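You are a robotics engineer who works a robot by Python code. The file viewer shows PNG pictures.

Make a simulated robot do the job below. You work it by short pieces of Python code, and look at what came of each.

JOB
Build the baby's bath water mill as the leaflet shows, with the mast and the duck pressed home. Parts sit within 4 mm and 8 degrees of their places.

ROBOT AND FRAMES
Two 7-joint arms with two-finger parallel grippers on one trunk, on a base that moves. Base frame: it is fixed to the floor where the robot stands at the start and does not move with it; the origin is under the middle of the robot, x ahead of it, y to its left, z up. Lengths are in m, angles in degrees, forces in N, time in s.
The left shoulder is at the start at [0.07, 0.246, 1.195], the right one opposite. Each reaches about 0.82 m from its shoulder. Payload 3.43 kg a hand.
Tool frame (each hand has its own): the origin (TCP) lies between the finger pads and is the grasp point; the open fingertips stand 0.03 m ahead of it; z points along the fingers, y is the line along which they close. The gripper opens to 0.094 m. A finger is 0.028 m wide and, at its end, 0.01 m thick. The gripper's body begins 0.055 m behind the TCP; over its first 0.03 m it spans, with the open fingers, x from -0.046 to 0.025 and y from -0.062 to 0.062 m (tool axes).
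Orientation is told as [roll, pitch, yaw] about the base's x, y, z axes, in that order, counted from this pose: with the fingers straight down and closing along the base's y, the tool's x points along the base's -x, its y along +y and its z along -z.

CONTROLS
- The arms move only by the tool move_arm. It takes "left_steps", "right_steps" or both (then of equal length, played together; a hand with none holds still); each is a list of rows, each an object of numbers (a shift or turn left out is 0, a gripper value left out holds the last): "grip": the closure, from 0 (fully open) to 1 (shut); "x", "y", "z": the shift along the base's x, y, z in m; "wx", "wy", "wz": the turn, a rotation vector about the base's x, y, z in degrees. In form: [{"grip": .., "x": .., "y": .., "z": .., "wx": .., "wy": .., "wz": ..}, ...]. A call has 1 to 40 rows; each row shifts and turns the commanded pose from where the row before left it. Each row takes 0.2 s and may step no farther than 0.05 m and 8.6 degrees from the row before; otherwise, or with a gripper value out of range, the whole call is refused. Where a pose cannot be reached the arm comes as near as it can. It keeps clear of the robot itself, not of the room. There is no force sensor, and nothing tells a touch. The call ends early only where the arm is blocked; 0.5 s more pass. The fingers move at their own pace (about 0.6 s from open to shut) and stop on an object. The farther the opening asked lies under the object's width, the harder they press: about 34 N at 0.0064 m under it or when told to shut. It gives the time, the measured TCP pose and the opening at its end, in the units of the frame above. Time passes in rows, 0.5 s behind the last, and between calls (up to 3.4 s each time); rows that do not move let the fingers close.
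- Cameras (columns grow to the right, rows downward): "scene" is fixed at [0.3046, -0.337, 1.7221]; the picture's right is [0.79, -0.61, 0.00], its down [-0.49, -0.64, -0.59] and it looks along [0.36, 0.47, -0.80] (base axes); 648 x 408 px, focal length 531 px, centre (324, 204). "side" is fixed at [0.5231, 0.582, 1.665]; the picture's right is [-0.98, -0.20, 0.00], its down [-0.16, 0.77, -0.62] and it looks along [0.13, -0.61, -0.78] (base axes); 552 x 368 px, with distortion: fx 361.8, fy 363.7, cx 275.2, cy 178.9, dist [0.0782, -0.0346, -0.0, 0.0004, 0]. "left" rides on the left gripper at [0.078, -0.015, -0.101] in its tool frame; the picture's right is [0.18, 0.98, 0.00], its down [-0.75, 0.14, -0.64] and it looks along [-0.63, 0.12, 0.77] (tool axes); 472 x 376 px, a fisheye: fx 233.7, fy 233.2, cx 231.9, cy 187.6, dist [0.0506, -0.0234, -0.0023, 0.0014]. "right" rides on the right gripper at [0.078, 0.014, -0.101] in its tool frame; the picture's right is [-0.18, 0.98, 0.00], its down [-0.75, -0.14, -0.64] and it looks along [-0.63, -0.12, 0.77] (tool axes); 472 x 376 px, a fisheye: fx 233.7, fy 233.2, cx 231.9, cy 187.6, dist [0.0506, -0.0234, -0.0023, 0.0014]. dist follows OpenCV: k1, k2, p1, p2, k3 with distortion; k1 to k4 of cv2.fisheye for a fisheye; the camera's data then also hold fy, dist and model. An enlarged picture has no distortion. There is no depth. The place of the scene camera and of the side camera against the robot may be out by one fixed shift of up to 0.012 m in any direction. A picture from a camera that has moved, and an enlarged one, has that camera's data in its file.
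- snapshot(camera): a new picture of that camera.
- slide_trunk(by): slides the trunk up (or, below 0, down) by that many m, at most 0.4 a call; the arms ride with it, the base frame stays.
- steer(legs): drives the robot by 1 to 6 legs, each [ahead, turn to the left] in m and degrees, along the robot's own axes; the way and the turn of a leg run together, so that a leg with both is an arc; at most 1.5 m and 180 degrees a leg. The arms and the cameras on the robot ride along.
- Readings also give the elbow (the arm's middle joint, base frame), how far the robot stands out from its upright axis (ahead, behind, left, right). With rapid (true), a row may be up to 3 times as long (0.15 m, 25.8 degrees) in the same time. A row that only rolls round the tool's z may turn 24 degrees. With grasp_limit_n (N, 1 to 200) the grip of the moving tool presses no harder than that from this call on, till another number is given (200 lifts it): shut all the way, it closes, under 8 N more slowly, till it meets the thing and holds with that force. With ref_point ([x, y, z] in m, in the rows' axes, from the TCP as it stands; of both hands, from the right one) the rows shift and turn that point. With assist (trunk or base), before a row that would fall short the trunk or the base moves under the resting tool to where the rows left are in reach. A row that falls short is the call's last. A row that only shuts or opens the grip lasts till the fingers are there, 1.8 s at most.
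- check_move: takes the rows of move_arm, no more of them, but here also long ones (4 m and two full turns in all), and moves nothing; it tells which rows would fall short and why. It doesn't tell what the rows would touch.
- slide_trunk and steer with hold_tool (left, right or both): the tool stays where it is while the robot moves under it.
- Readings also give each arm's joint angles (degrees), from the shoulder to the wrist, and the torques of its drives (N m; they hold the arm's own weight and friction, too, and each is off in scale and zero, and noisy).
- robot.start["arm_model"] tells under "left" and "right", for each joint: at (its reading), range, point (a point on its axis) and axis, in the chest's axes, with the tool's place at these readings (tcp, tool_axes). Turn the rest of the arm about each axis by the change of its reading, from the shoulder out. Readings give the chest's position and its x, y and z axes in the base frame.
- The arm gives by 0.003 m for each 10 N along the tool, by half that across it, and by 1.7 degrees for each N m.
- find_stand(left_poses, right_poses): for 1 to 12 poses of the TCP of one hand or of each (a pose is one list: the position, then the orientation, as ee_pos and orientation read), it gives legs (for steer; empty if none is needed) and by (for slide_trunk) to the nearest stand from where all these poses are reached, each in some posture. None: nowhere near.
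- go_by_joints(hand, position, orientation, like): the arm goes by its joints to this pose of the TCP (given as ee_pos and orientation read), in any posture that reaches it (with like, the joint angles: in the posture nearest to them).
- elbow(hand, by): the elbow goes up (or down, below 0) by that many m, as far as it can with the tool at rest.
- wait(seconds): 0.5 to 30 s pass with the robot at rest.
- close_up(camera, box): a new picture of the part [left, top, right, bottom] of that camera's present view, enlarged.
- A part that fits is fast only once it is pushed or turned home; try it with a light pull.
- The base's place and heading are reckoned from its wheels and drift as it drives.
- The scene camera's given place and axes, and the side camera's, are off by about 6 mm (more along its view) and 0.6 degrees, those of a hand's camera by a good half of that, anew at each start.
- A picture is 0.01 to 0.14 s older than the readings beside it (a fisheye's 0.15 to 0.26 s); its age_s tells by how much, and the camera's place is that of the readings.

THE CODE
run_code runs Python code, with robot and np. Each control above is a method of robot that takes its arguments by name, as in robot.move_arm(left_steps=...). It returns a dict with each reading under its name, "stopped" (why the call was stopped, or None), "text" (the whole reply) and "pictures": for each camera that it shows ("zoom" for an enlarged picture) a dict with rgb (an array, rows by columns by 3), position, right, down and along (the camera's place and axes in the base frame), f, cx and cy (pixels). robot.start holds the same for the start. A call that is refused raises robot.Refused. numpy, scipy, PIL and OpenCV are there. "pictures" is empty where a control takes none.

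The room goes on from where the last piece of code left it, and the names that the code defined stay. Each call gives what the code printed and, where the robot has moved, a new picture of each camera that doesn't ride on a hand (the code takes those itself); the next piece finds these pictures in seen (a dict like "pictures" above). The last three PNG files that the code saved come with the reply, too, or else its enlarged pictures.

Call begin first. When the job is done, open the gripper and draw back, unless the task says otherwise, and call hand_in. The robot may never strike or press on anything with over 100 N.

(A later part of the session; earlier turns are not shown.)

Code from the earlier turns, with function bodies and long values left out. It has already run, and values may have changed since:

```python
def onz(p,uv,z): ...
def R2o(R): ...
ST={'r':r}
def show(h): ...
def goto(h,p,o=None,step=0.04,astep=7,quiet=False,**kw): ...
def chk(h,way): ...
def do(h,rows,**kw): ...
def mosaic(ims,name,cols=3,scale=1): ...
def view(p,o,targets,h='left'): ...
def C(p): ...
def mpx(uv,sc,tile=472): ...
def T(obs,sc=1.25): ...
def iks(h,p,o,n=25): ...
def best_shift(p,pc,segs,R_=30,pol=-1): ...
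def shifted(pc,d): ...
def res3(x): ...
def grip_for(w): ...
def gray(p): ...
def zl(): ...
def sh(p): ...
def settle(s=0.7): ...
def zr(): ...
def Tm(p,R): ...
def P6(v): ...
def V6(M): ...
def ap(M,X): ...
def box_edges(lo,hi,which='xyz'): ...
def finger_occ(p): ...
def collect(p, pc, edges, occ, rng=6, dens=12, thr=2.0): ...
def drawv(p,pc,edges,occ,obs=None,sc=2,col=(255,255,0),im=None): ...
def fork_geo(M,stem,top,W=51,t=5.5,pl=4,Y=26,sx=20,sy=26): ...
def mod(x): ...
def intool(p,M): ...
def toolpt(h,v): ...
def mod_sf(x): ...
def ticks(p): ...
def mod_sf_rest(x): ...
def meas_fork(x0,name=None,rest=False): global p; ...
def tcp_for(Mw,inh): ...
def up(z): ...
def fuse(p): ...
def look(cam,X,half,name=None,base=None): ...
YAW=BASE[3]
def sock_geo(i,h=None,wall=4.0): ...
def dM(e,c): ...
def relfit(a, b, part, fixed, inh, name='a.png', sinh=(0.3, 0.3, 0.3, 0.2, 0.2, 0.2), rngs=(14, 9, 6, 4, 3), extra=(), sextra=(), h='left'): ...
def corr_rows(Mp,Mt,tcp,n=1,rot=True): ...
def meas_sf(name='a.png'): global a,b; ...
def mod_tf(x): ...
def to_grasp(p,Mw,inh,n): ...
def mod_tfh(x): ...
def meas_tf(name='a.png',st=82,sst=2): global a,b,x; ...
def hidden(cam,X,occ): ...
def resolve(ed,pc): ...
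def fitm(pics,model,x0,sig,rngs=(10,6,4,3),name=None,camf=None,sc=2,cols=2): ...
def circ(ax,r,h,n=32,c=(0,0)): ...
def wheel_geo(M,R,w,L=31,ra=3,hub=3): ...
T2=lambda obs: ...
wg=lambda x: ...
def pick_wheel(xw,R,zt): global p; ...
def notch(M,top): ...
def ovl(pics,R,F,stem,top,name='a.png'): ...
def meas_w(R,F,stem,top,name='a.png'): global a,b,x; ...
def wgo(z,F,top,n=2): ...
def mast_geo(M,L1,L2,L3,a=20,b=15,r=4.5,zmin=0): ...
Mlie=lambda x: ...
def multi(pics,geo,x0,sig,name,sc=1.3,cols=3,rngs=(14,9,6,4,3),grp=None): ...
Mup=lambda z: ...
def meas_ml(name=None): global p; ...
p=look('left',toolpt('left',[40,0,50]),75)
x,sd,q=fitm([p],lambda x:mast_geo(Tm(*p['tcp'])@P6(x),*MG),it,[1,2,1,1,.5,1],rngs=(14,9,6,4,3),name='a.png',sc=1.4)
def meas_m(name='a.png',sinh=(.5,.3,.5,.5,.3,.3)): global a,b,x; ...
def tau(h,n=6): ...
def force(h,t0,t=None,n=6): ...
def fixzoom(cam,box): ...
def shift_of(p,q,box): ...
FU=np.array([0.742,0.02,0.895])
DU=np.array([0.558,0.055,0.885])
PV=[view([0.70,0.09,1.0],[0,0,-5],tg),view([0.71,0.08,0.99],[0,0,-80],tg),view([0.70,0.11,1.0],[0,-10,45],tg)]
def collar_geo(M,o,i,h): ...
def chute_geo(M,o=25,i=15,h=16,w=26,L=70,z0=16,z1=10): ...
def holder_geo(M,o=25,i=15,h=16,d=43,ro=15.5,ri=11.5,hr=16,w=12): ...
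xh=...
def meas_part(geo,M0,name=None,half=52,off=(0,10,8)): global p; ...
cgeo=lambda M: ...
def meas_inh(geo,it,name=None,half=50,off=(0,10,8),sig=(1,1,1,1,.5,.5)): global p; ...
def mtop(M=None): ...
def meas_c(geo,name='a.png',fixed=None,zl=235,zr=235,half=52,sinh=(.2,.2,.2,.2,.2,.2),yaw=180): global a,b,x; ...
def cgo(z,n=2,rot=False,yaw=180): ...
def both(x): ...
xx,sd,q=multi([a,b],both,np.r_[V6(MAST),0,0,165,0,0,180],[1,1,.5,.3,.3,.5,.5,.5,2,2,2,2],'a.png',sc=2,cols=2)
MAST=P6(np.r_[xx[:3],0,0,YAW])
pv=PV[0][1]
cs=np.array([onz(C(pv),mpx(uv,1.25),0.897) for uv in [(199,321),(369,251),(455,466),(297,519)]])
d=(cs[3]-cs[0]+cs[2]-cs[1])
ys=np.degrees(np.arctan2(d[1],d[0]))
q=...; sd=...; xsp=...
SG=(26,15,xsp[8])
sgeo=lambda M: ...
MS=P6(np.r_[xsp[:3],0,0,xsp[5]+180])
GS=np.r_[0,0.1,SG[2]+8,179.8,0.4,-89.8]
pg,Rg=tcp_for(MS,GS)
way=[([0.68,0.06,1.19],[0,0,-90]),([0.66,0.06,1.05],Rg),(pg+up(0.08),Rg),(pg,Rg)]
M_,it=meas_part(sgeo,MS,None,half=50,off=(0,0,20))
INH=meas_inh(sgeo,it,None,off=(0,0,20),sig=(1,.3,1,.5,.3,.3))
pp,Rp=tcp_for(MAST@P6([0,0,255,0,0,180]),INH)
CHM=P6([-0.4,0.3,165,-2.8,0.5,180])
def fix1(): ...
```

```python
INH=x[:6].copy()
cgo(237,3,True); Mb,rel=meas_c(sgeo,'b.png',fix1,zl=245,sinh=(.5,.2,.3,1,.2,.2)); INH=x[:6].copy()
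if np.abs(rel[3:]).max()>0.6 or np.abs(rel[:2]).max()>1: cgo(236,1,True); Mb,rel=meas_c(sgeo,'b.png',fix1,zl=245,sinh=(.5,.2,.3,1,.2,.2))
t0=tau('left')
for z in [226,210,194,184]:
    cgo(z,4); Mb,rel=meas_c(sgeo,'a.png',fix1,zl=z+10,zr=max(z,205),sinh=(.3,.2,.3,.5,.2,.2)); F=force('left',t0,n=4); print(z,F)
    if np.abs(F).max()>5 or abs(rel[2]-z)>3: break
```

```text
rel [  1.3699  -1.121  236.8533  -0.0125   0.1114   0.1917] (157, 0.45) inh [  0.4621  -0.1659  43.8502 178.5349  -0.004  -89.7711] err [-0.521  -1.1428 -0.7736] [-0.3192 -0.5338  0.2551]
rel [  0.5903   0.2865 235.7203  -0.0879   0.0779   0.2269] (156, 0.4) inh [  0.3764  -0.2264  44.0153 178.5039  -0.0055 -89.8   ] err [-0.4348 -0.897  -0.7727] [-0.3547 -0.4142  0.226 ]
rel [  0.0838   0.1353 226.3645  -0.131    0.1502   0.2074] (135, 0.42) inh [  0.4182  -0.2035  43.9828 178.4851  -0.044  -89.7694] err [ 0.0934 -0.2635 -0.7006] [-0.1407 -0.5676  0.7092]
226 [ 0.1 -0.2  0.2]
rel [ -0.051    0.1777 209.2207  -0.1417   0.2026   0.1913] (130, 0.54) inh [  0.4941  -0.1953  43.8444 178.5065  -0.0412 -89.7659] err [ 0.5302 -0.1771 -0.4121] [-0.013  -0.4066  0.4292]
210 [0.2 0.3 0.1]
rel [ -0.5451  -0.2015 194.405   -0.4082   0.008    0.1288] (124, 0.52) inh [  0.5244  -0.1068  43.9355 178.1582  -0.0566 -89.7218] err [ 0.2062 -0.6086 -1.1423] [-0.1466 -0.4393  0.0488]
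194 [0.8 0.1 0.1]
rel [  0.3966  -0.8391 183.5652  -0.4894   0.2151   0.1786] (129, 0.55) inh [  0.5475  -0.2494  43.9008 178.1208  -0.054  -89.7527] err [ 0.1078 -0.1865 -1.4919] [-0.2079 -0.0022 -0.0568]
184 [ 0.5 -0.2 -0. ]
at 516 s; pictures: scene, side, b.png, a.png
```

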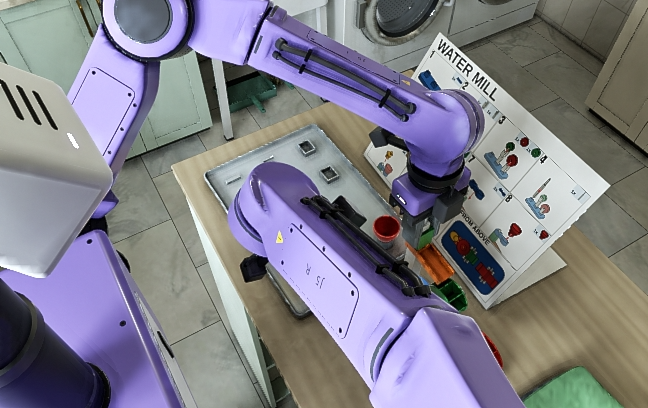

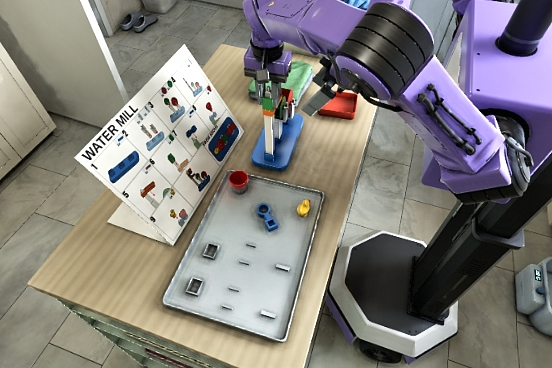

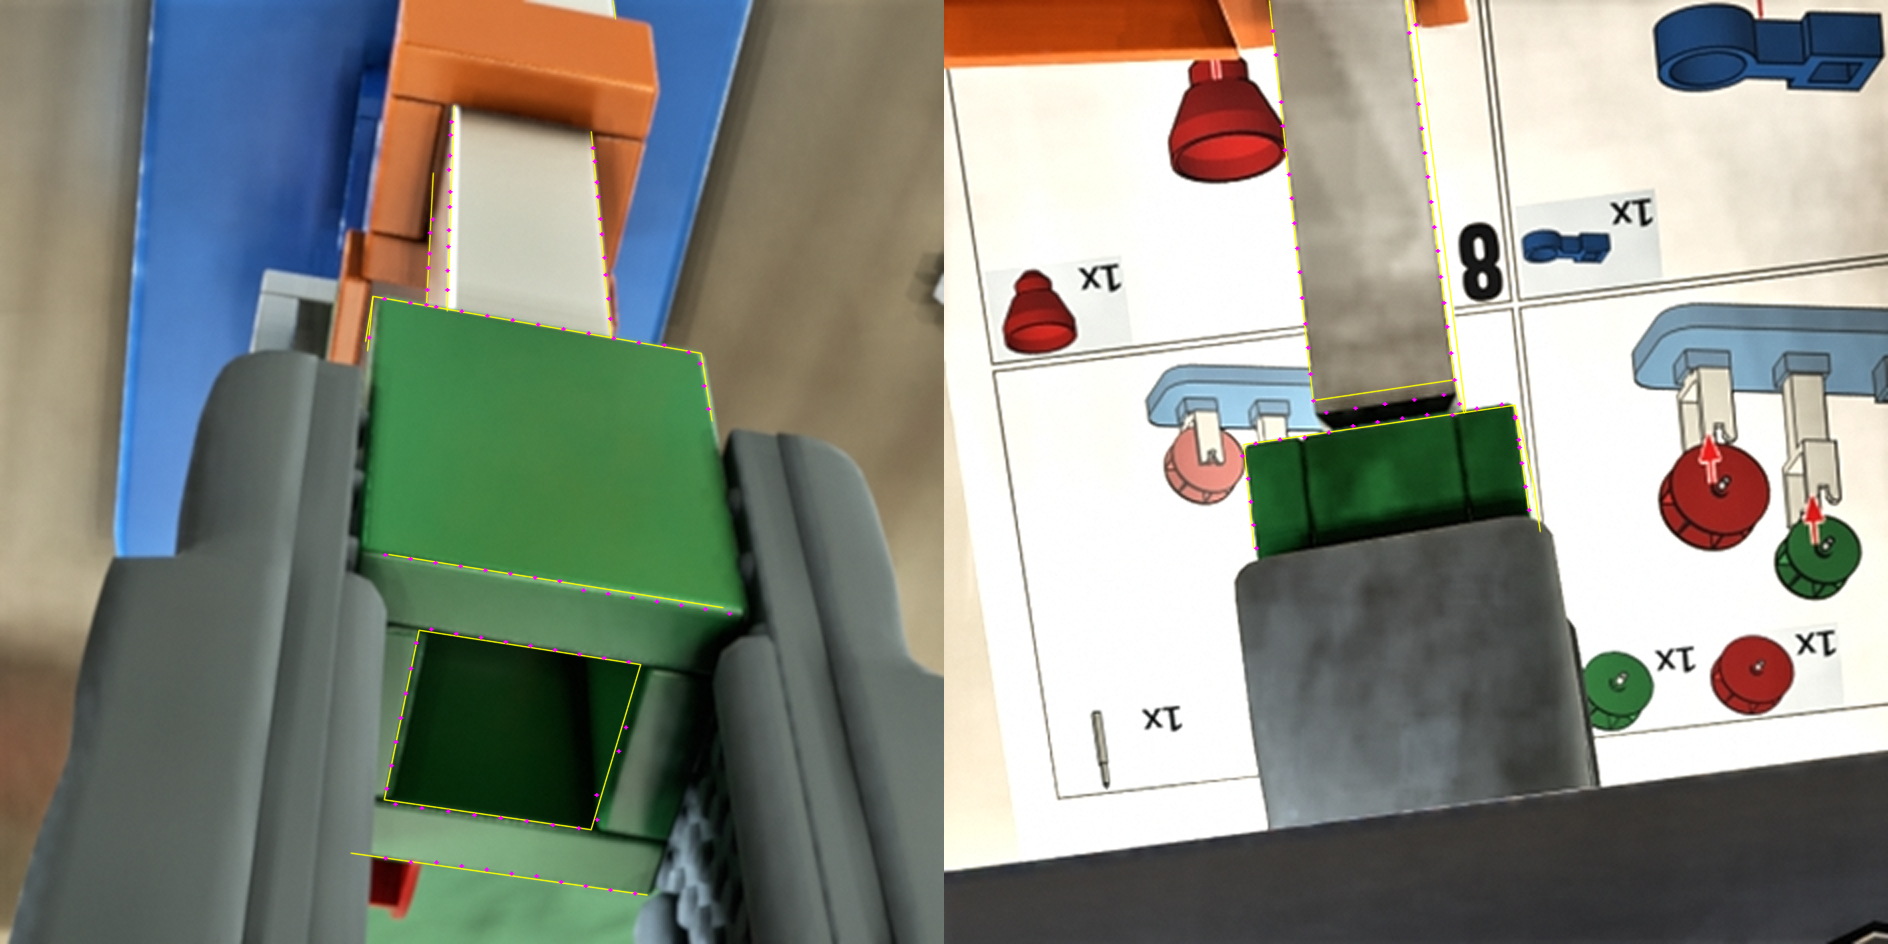

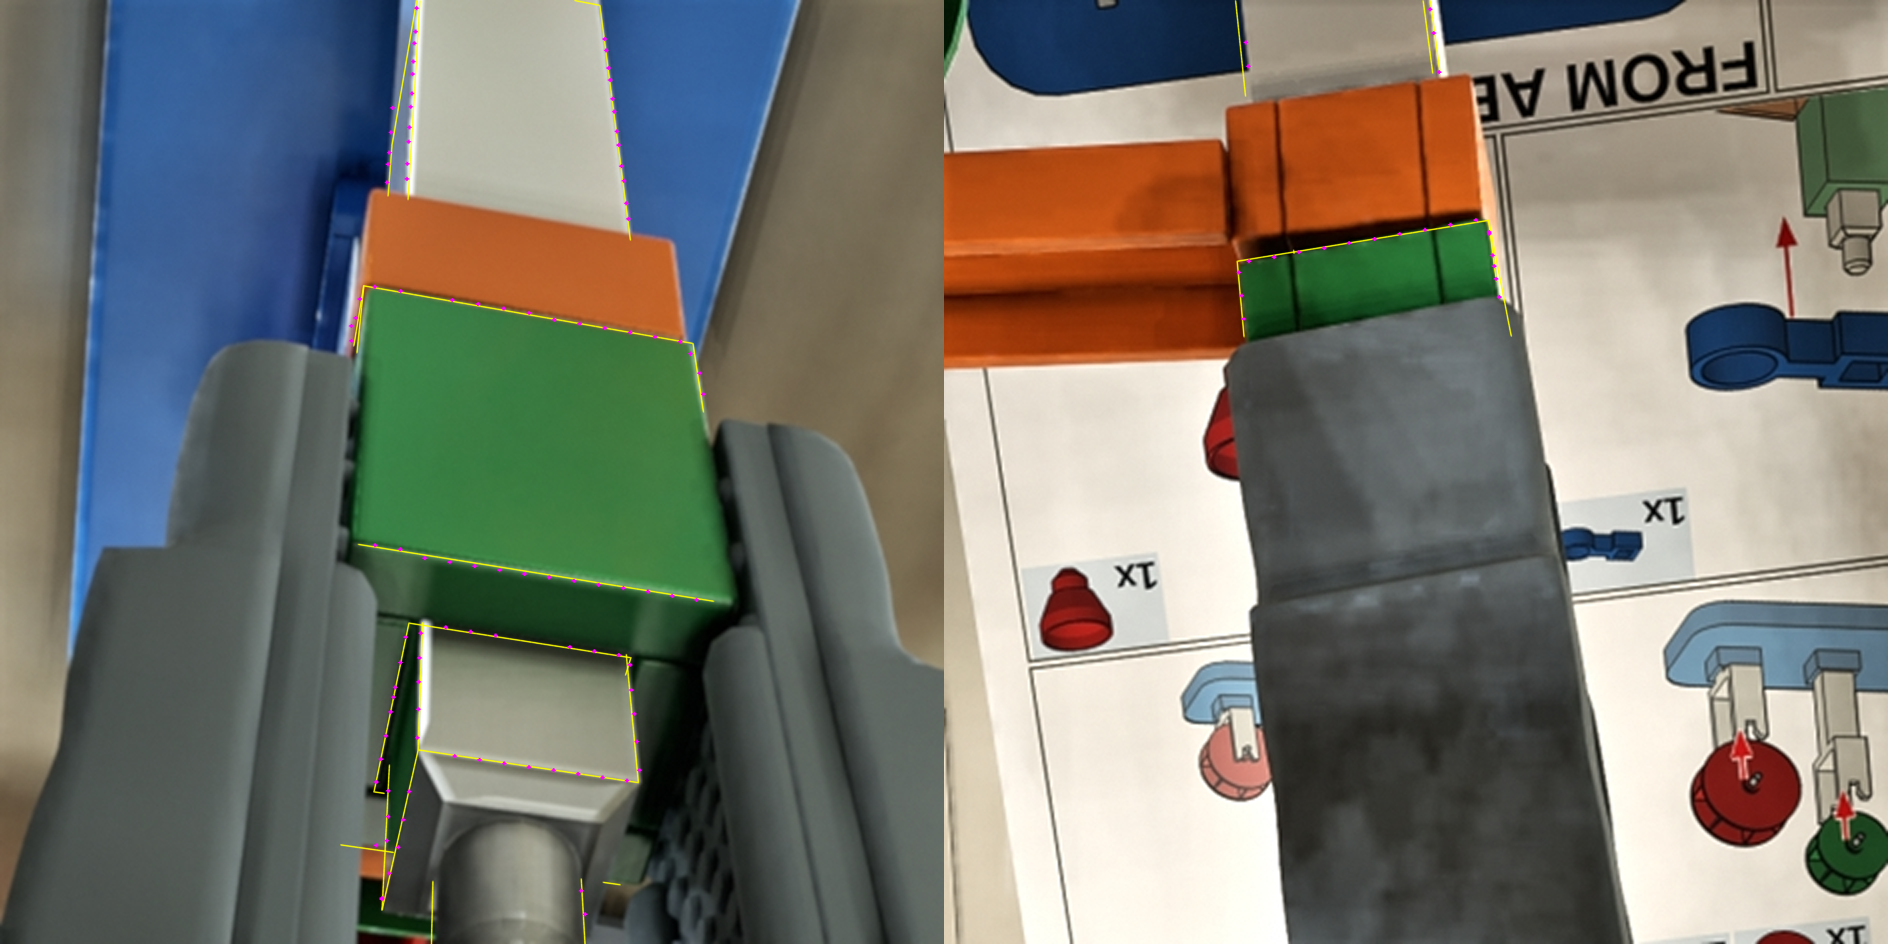

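```python
do('left',[{'z':-0.0015}]*2); print(force('left',t0,n=4))
do('left',[{'grip':grip_for(0.046)}]); settle(0.5)
do('left',[{'z':0.01}]*2+[{'z':0.02}]*3); settle(); show('left')
a=look('left',ap(MAST,(0,-15,200)),55); b=look('right',ap(MAST,(0,-20,195)),55); mosaic([a,b],'c.png',cols=2,scale=1.3)
goto('right',[0.535,-0.16,1.15],[0,-33,-5])
HG=(25.9,15,15.4,46.4,17.1,13,15.2,11.8); hgeo=lambda M:holder_geo(M,*HG); MH=P6(np.r_[xh[:2],862.5,0,0,xh[5]])
GH=np.r_[1,0.1,33.5,179.8,0.2,-89.8]
pg,Rg=tcp_for(MH,GH); print(pg,R2o(Rg))
goto('left',[0.68,0.08,1.19],[0,0,-90]); goto('left',pg+up(0.1),Rg); goto('left',pg+up(0.028),Rg,step=0.02); settle()
M_,it=meas_part(hgeo,MH,half=55,off=(0,15,10))
do('left',to_grasp(p,M_,GH,4)); settle(); M_,it=meas_part(hgeo,MH,'b.png',half=60,off=(0,15,10))
```

```text
[0.7 0.1 2.3]
left t 522.2 pos [0.6835, -0.0951, 1.1874] ori [-0.3, -1.0, -94.8] w 0.0455 q [144.2, 13.0, 46.6, 84.0, -4.8, -94.2, -15.7] tau [12.18, 2.86, 4.45, -5.7, -0.01, 0.23, 0.13] stopped None
right t 523.8 pos [0.5343, -0.1595, 1.1471] ori [-0.2, -33.3, -4.8] w 0.0935 q [143.0, 23.3, 73.6, 130.1, 74.4, 84.7, -103.5] tau [8.0, 1.79, 5.67, -5.92, -0.51, -0.08, -0.05] stopped None
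[0.636  0.1141 0.896 ] [  0.1993  -0.2007 -52.2052]
left t 525.4 pos [0.6804, 0.0798, 1.1881] ori [0.1, -0.3, -90.3] w 0.0455 q [156.1, 37.2, 34.4, 99.4, -13.7, -98.1, -20.1] tau [9.66, -3.75, 4.98, -4.96, -0.01, 0.09, 0.16] stopped None
left t 527.2 pos [0.6354, 0.1132, 0.9976] ori [0.0, -0.3, -52.3] w 0.0455 q [151.4, 38.9, 15.3, 120.6, -41.0, -60.2, 10.3] tau [9.99, -4.1, 4.49, -3.34, -0.05, 0.29, 0.15] stopped None
left t 528.4 pos [0.6379, 0.1154, 0.9226] ori [0.5, 0.1, -51.8] w 0.0455 q [138.6, 36.5, 15.1, 118.3, -52.7, -48.8, 12.9] tau [10.76, -3.67, 4.27, -2.34, -0.08, 0.29, 0.12] stopped None
[ 636.3935  115.3104  863.1537   -0.043    -0.0209 -142.552 ] (179, 0.29) in tool [   1.3871   -0.802    60.2053 -179.9397    0.5985  -89.2188]
[ 635.4177  115.4415  863.2491   -0.0041   -0.0281 -142.5563] (140, 0.42) in tool [  0.2316   1.5725  33.7438 179.9139   0.0269 -89.7674]
at 531 s; pictures: scene, side, c.png, b.png
```

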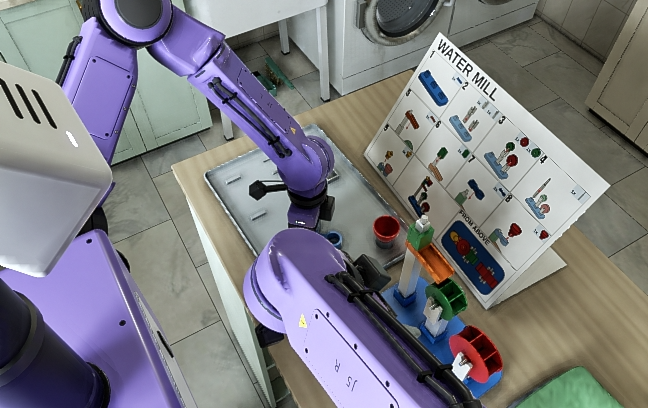

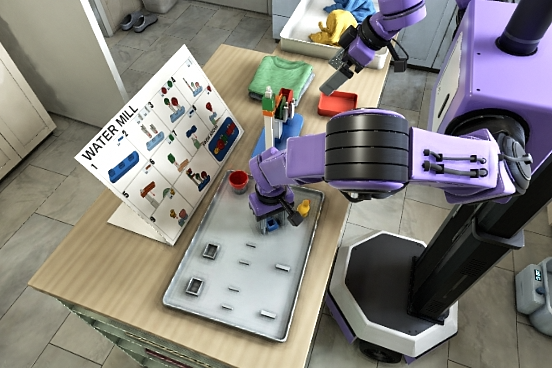

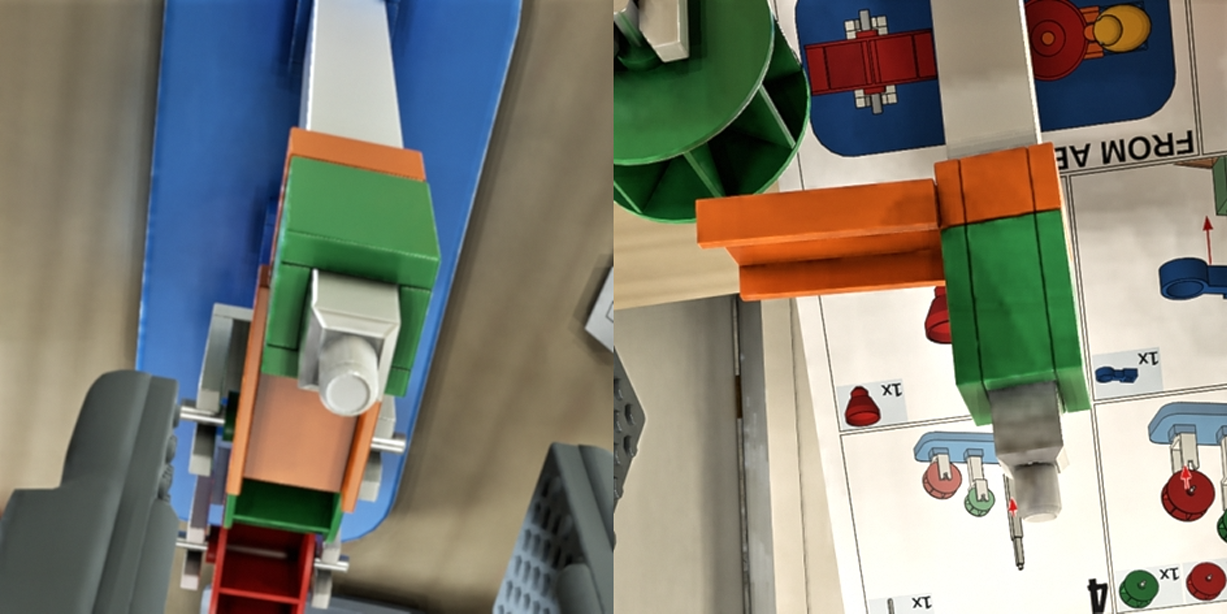

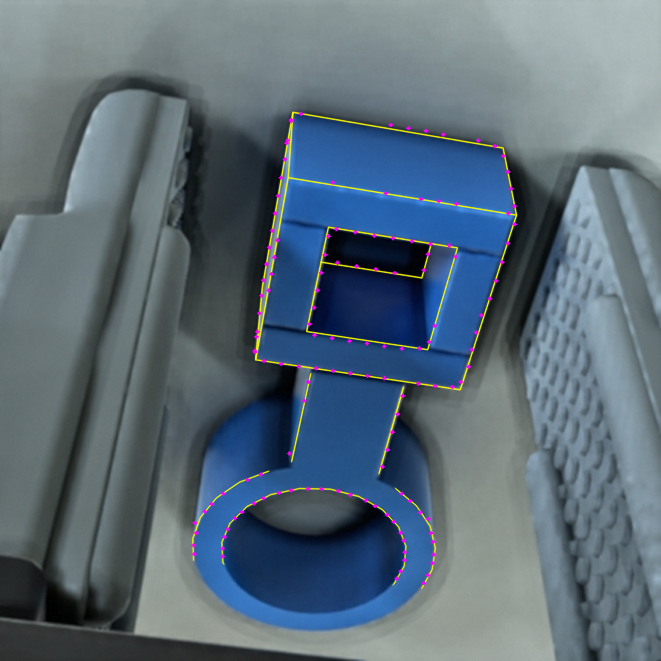

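```python
do('left',to_grasp(p,M_,GH,1)); settle(); M_,it=meas_part(hgeo,MH,None,half=60,off=(0,15,10))
assert abs(it[1])<2
do('left',[{'grip':1.0}],grasp_limit_n=25); settle(); show('left')
do('left',[{'z':0.005}]*3+[{'z':0.03}]*2); settle(); show('left')
INH=meas_inh(hgeo,it,None,half=60,off=(0,15,10),sig=(1,.3,1,.5,.3,.3))
pp,Rp=tcp_for(MAST@P6([0,0,255,0,0,180]),INH)
goto('left',[0.68,0.10,1.19],Rp); assert not ST['bad']
goto('right',[0.565,-0.10,1.15],[0,-33,-5])
goto('left',pp+up(0.012),Rp,step=0.03); goto('left',pp,Rp,step=0.01)
def fix2():
    e,o=mtop(); e2,o2=cgeo(MAST@CHM); e3,o3=sgeo(MAST@P6([0,0,181,0,0,180])); return e,o+o2+o3
Mb,rel=meas_c(hgeo,'a.png',fix2,zl=250,half=58)
```

```text
[ 635.934   115.2781  864.1971   -0.0043   -0.0069 -142.5365] (153, 0.49) in tool [  1.0166  -0.4906  33.1516 179.3741   0.126  -90.2831]
left t 534.5 pos [0.6373, 0.1149, 0.896] ori [0.1, -0.6, -52.8] w 0.0255 q [134.2, 36.0, 14.7, 117.0, -56.5, -44.1, 11.9] tau [10.69, -3.26, 4.33, -2.75, -0.08, 0.24, 0.13] stopped None
left t 536.8 pos [0.6359, 0.1156, 0.972] ori [0.1, -0.6, -52.9] w 0.0255 q [147.8, 38.7, 14.4, 120.5, -45.2, -55.6, 9.5] tau [9.64, -4.31, 5.22, -3.43, 0.01, 0.18, 0.09] stopped None
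in hand [  0.9676  -0.1436  32.5808 178.3962   0.1738 -90.3099] [0.2766 0.1112 0.3939 0.255  0.263  0.1504] (88, 0.47)
left t 538.8 pos [0.6815, 0.0993, 1.1914] ori [0.2, -1.4, -95.2] w 0.0255 q [157.0, 41.0, 33.8, 99.5, -14.5, -99.9, -25.8] tau [9.7, -4.78, 5.84, -5.12, 0.03, 0.18, 0.19] stopped None
right t 539.7 pos [0.5642, -0.102, 1.1488] ori [0.2, -32.7, -4.9] w 0.0935 q [139.5, 11.6, 74.7, 117.0, 75.2, 84.3, -104.5] tau [8.98, 4.2, 6.52, -5.49, -0.56, -0.14, -0.02] stopped None
left t 541.7 pos [0.6831, -0.0965, 1.1791] ori [0.3, -1.7, -95.5] w 0.0255 q [144.4, 13.2, 45.9, 85.7, -5.9, -91.0, -17.7] tau [12.11, 3.6, 3.94, -5.66, -0.07, 0.31, 0.07] stopped None
left t 542.7 pos [0.6843, -0.0986, 1.1696] ori [0.3, -1.7, -95.6] w 0.0255 q [143.6, 13.0, 45.5, 86.3, -7.1, -89.3, -18.2] tau [12.51, 2.64, 4.53, -5.5, -0.04, 0.36, 0.16] stopped None
rel [  0.0784  -0.0169 255.6326   0.1916   0.17    -0.2305] (112, 0.62) inh [  1.1512  -0.2342  32.7674 178.431    0.1083 -90.2087] err [-0.1809  1.1178 -0.6062] [-0.5138 -0.2953 -1.3751]
at 543 s; pictures: scene, side, a.png
```

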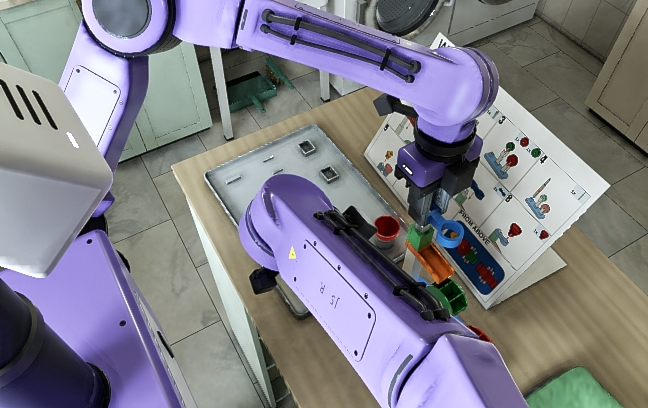

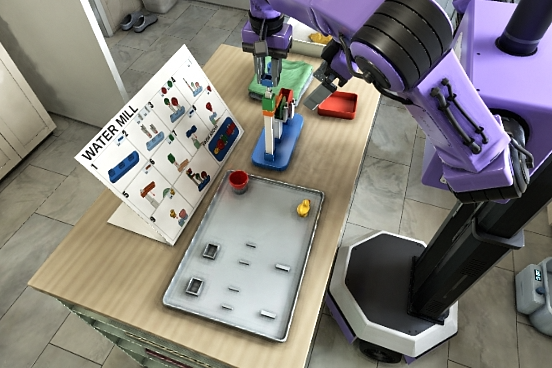

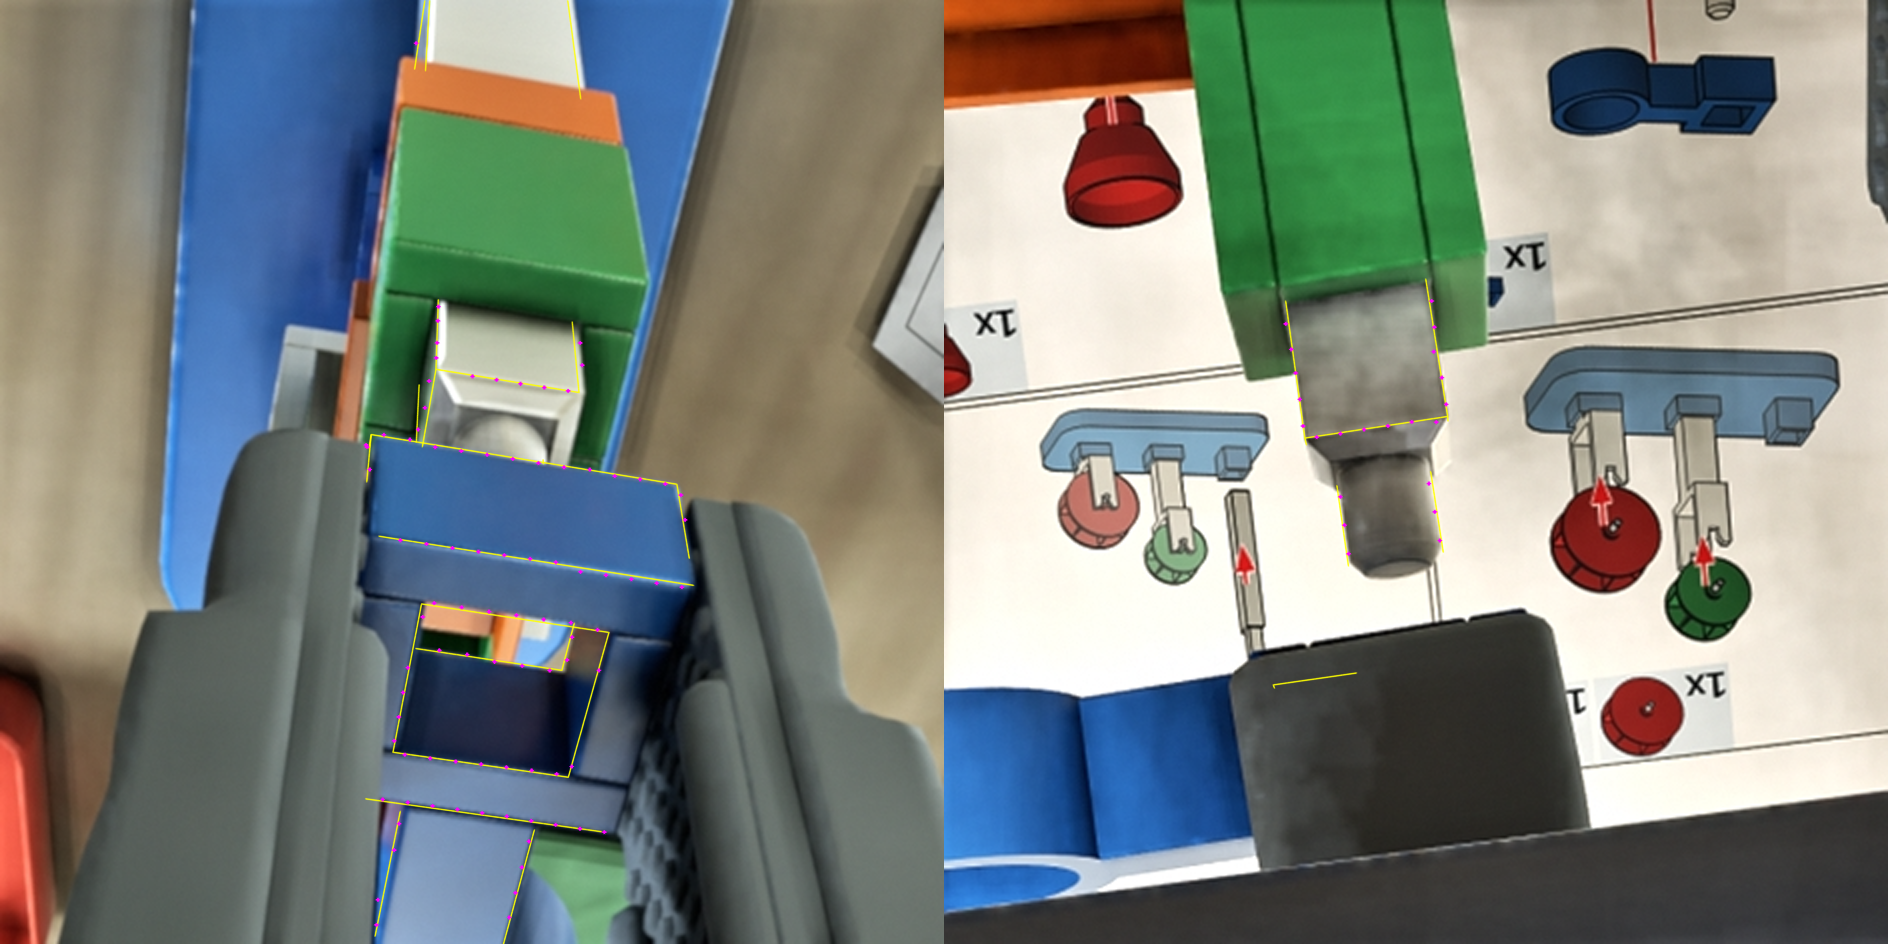

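```python
INH=x[:6].copy(); t0=tau('left')
for z in [237,227,219]:
    cgo(z,4); Mb,rel=meas_c(hgeo,'a.png',fix2,zl=z+8,zr=228,half=55); F=force('left',t0,n=4); print(z,F)
    if np.abs(F).max()>5 or abs(rel[2]-z)>3: break
```

```text
rel [ -0.2117   1.151  234.7688   0.2888   0.055   -0.2035] (139, 0.55) inh [  1.0648  -0.2939  32.7923 178.5237   0.1557 -90.2154] err [-0.5491 -0.8677 -0.1809] [-0.1499 -0.2672 -0.4402]
237 [0.3 0.4 0.1]
rel [  0.5371  -0.5545 228.1436   0.3173   0.0802  -0.256 ] (132, 0.43) inh [  1.1751  -0.3506  32.8195 178.502    0.1231 -90.1921] err [-0.1824 -0.7654  0.0181] [ 0.0923 -0.0268  0.0506]
227 [ 0.3 -0.   0.4]
rel [ -0.0845   0.5628 219.9889   0.2008   0.0949  -0.1216] (111, 0.39) inh [  1.1191  -0.3194  32.7883 178.4783   0.0836 -90.2015] err [ 0.0979 -0.6807 -0.31  ] [0.1536 0.05   0.4374]
219 [0.9 2.8 0.4]
at 559 s; pictures: scene, side, a.png
```

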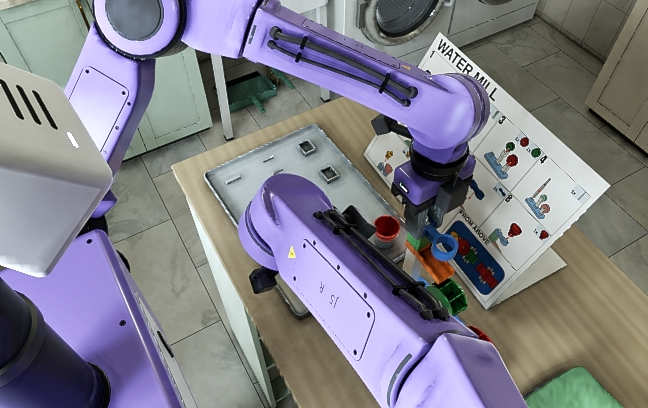

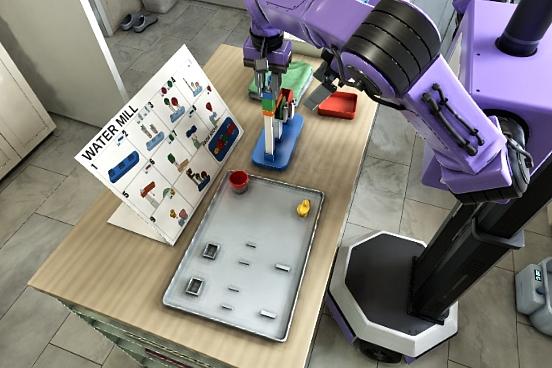

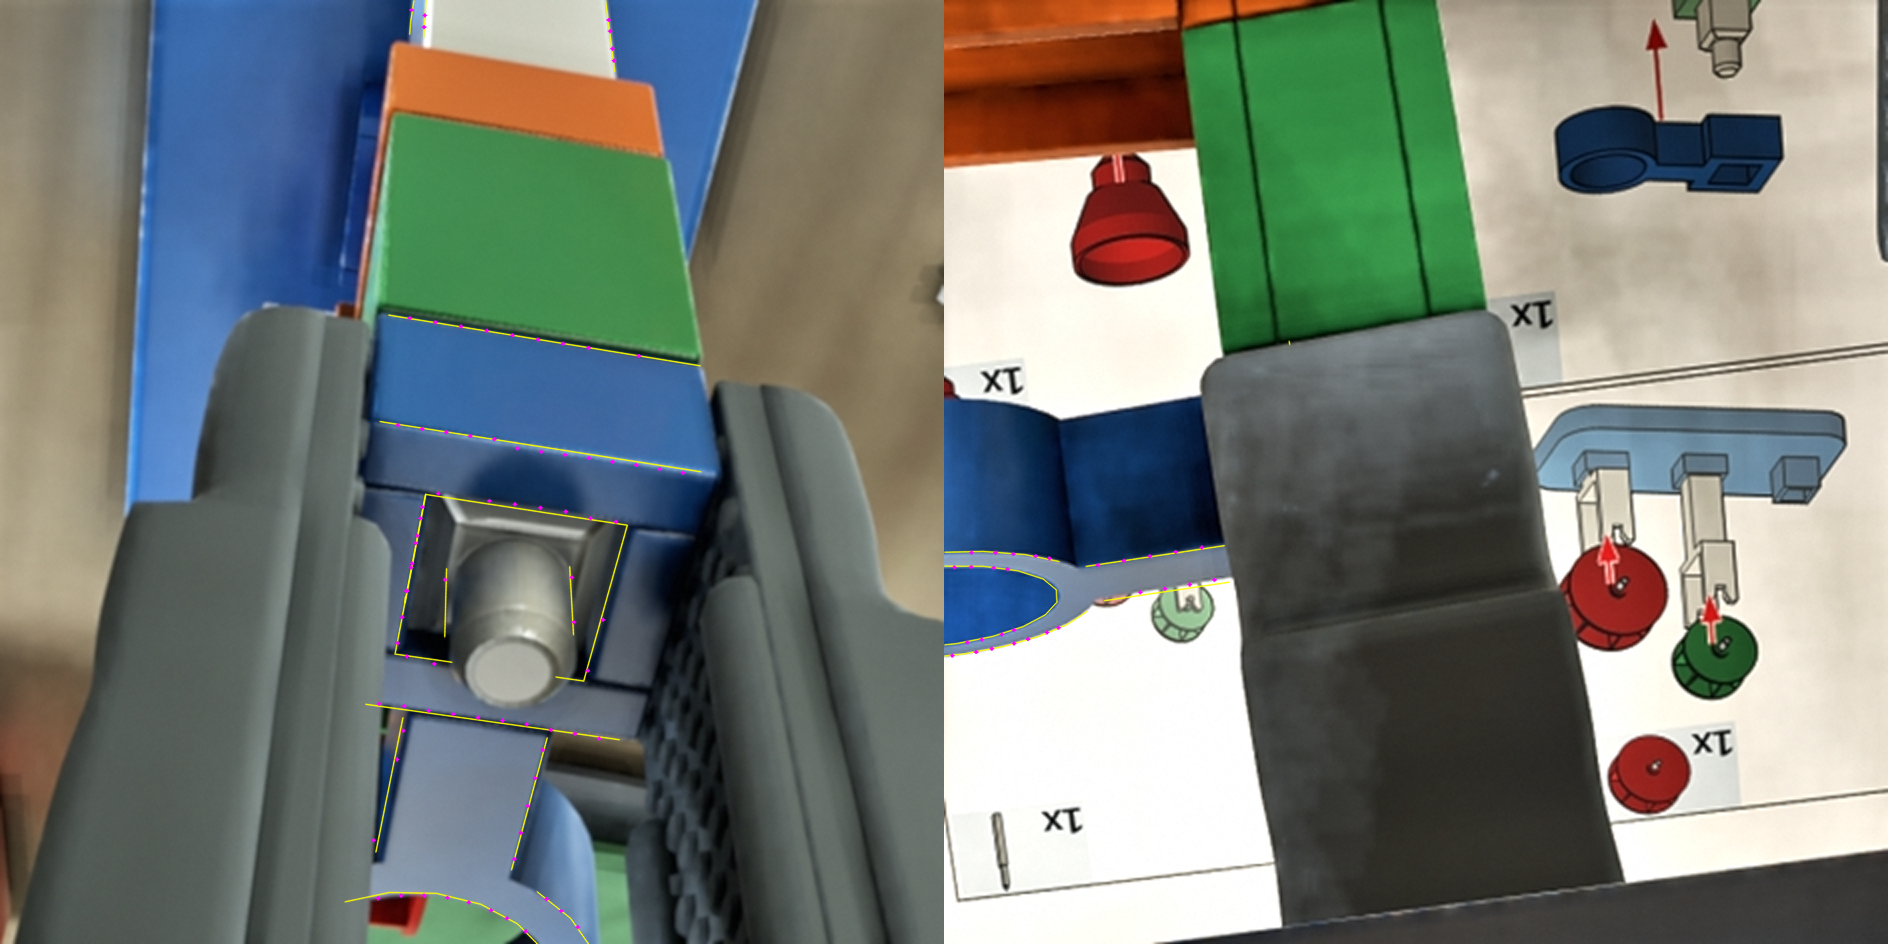

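```python
do('left',[{'z':-0.0016,'y':0.0003}]*3); print(force('left',t0,n=4)); Mb,rel=meas_c(hgeo,None,fix2,zl=225,zr=228,half=55)
do('left',[{'z':0.001}]); do('left',[{'grip':grip_for(0.046)}]); settle(0.5)
do('left',[{'z':0.01}]*2+[{'z':0.02}]*2); settle(); show('left')
a=look('left',ap(MAST,(0,-20,220)),55); b=look('right',ap(MAST,(0,-20,210)),55)
def stack(x):
    M=P6(x[:6]); E,O=mtop(M)
    for g,k in [(cgeo,6),(sgeo,12),(hgeo,18)]:
        e,o=g(M@P6(x[k:k+6])); E=E+e; O=O+o
    return E,O
xx,sd,q=multi([a,b],stack,np.r_[V6(MAST),0,0,165,-1.5,0,180,0,0,181,0,0,180,0,0,216,-2.5,0,180],[1,1,.5,.3,.3,.5]+[.5,.5,1,2,2,2]*3,'a.png',sc=2,cols=2); print(xx.reshape(-1,6),q)
```

```text
[0.4 0.8 7.6]
rel [  0.6639  -1.0717 218.5574   0.1852   0.222   -0.1872] (116, 0.44) inh [  1.1121  -0.3206  32.7281 178.4168   0.0903 -90.2413] err [ 0.1752 -0.2562  0.4521] [-0.121   0.1538 -0.4561]
left t 565.7 pos [0.6831, -0.0978, 1.1899] ori [0.1, -1.6, -95.5] w 0.0456 q [144.7, 12.7, 46.1, 83.9, -4.3, -93.5, -17.2] tau [11.95, 3.29, 4.08, -5.51, 0.0, 0.29, 0.19] stopped None
[[683.1734 -97.2664 881.8276  -0.0478  -0.0199  -5.0348]
 [  0.0948   0.1054 164.769   -0.5202   0.6838 179.7522]
 [ -0.0875   0.4123 181.9491  -1.2733  -2.0709 179.3785]
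 [  0.1562   0.1446 217.8908  -3.4409  -0.2432 180.7541]] (436, 0.33)
at 566 s; pictures: scene, side, a.png
```

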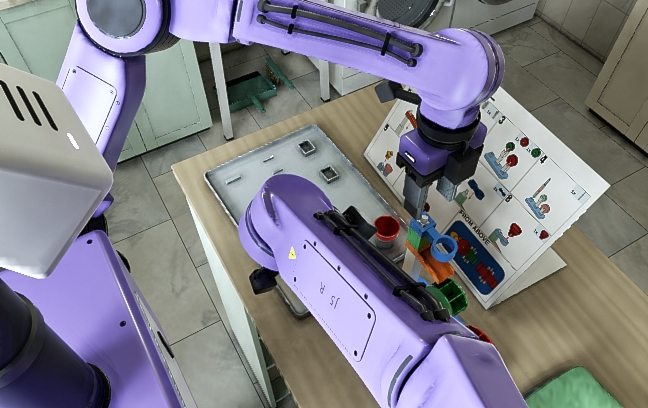

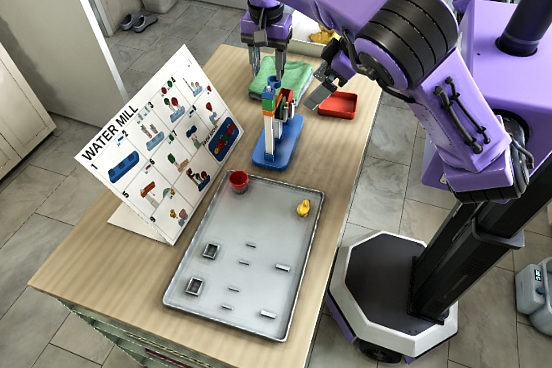

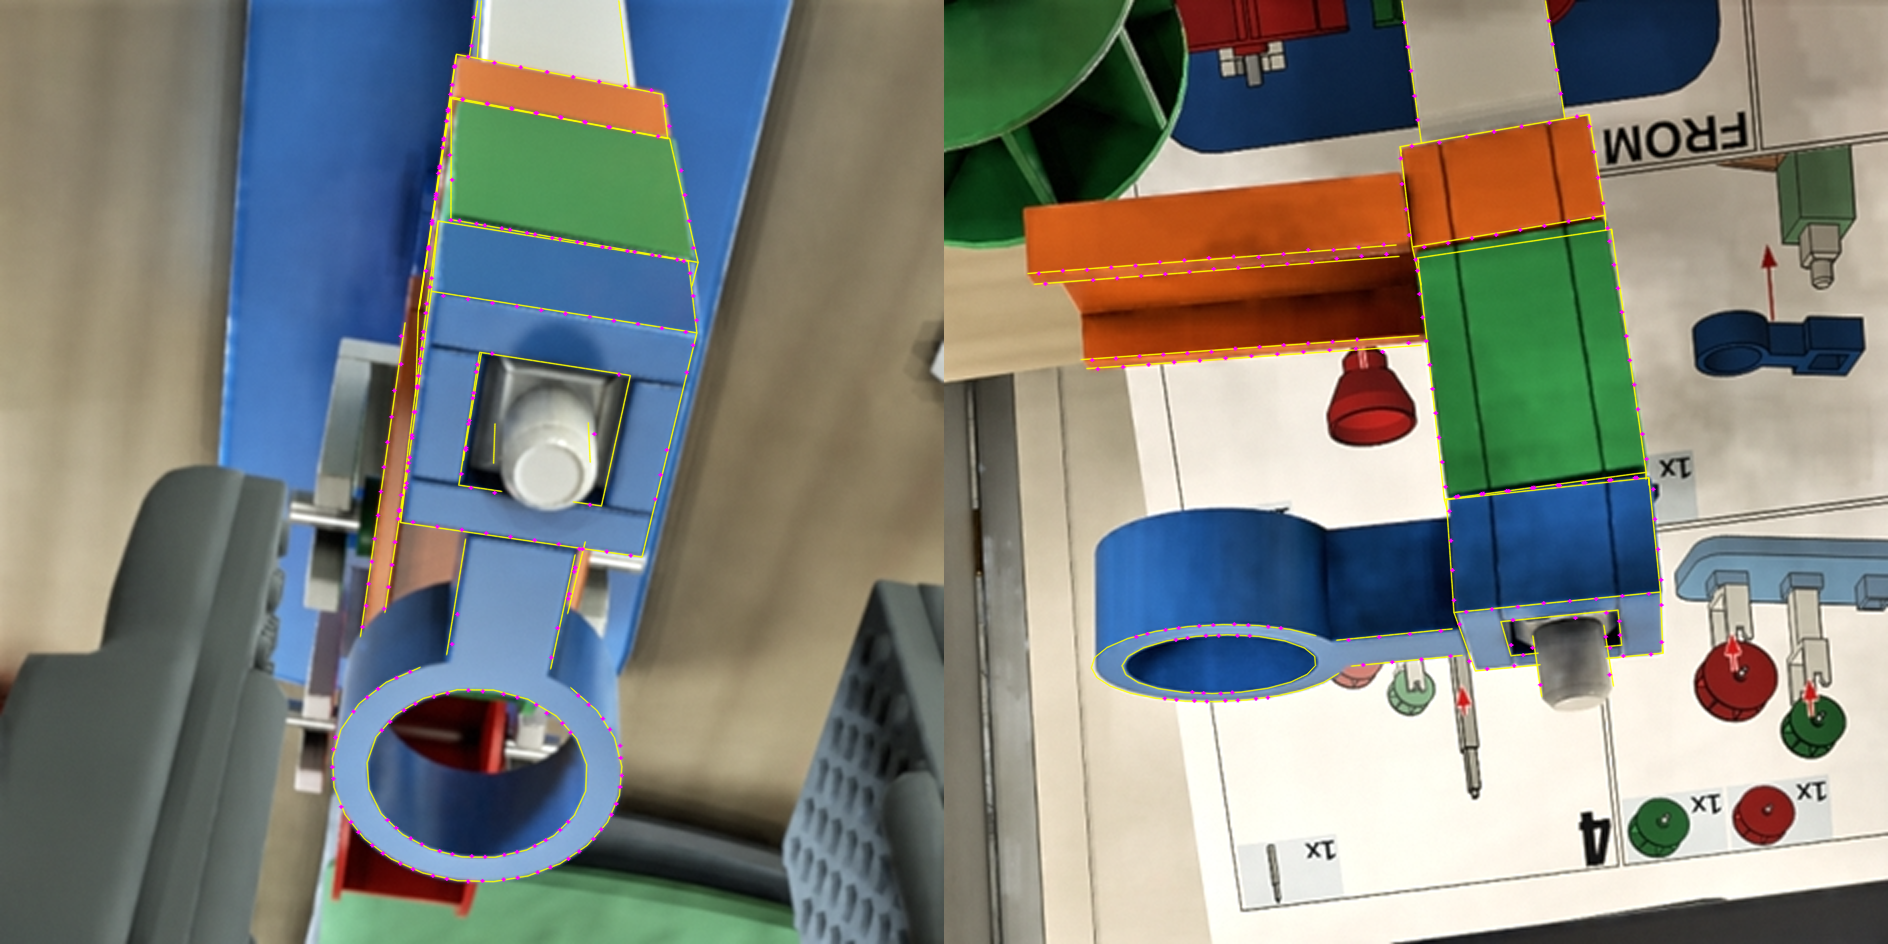

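```python
MAST=P6(np.r_[xx[:3],0,0,YAW]); HOM=P6(xx[18:24])
goto('right',[0.535,-0.18,1.15],[0,-33,-5])
goto('left',[0.70,0.08,1.19],[0,0,-90]); do('left',[{'grip':0.0}])
FV2=[view([0.74,0.06,1.0],[0,0,-95],[(FU,42)]),view([0.70,0.05,0.97],[0,-20,-35],[(FU,42)]),view([0.745,0.10,0.93],[0,-35,-90],[(FU,42)])]
goto('left',[0.70,0.12,1.02],[0,0,-70])
DV=[view([0.585,0.10,0.99],[0,0,-95],[(DU,38)]),view([0.60,0.08,0.99],[0,5,-20],[(DU,38)]),view([0.57,0.13,0.93],[0,-30,-100],[(DU,38)])]
mosaic([v[0] for v in FV2],'a.png',scale=1.25); mosaic([v[0] for v in DV],'b.png',scale=1.25)
```

```text
right t 566.9 pos [0.5366, -0.1785, 1.15] ori [-0.1, -33.3, -5.2] w 0.0935 q [143.9, 27.5, 72.4, 132.1, 74.2, 84.6, -105.6] tau [8.89, 0.99, 5.74, -5.85, -0.37, -0.01, -0.1] stopped None
left t 568.5 pos [0.6998, 0.0801, 1.1876] ori [0.2, -0.2, -90.2] w 0.0456 q [153.5, 35.2, 34.1, 94.8, -13.1, -98.1, -22.5] tau [11.11, -3.72, 5.34, -5.54, 0.05, 0.17, 0.18] stopped None
left t 571.0 pos [0.7378, 0.0575, 1.002] ori [-0.1, 0.4, -94.8] w 0.0937 q [129.6, 31.3, 34.1, 93.5, -34.1, -72.1, -31.9] tau [13.81, -1.43, 5.18, -4.11, -0.09, 0.26, 0.13] stopped None
left t 573.9 pos [0.7029, 0.0522, 0.9688] ori [-0.1, -20.4, -35.1] w 0.0937 q [143.9, 26.0, 13.2, 116.5, -49.8, -23.0, 20.5] tau [11.36, -2.39, 3.97, -3.71, -0.09, 0.51, 0.12] stopped None
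left t 576.7 pos [0.7455, 0.0991, 0.9307] ori [0.1, -35.3, -90.0] w 0.0937 q [108.0, 57.3, 47.6, 88.5, -23.4, -58.8, -64.3] tau [11.87, -2.19, 7.34, -2.28, 0.48, 0.47, 0.06] stopped None
left t 579.9 pos [0.6999, 0.1203, 1.0179] ori [0.0, 0.2, -70.0] w 0.0937 q [141.0, 42.7, 26.8, 105.4, -38.2, -73.5, -7.9] tau [11.4, -4.72, 6.11, -3.48, -0.09, 0.26, 0.15] stopped None
left t 582.2 pos [0.5838, 0.1008, 0.9924] ori [0.0, 0.0, -95.1] w 0.0937 q [149.5, 53.6, 22.5, 131.5, -53.7, -71.4, -14.5] tau [8.72, -4.28, 5.34, -1.96, 0.03, 0.14, 0.08] stopped None
left t 585.5 pos [0.6006, 0.0792, 0.9898] ori [0.1, 5.1, -20.0] w 0.0937 q [149.7, 31.3, 18.2, 123.7, -34.7, -59.3, 45.7] tau [9.69, -2.66, 4.33, -3.62, 0.07, 0.16, 0.11] stopped None
left t 589.4 pos [0.5715, 0.1306, 0.9298] ori [-0.2, -30.3, -99.9] w 0.0937 q [165.0, 82.4, -7.1, 124.9, -48.4, -63.5, -54.5] tau [6.66, -9.34, 6.02, 0.39, 0.44, 0.49, 0.03] stopped None
at 590 s; pictures: scene, side, a.png, b.png
```

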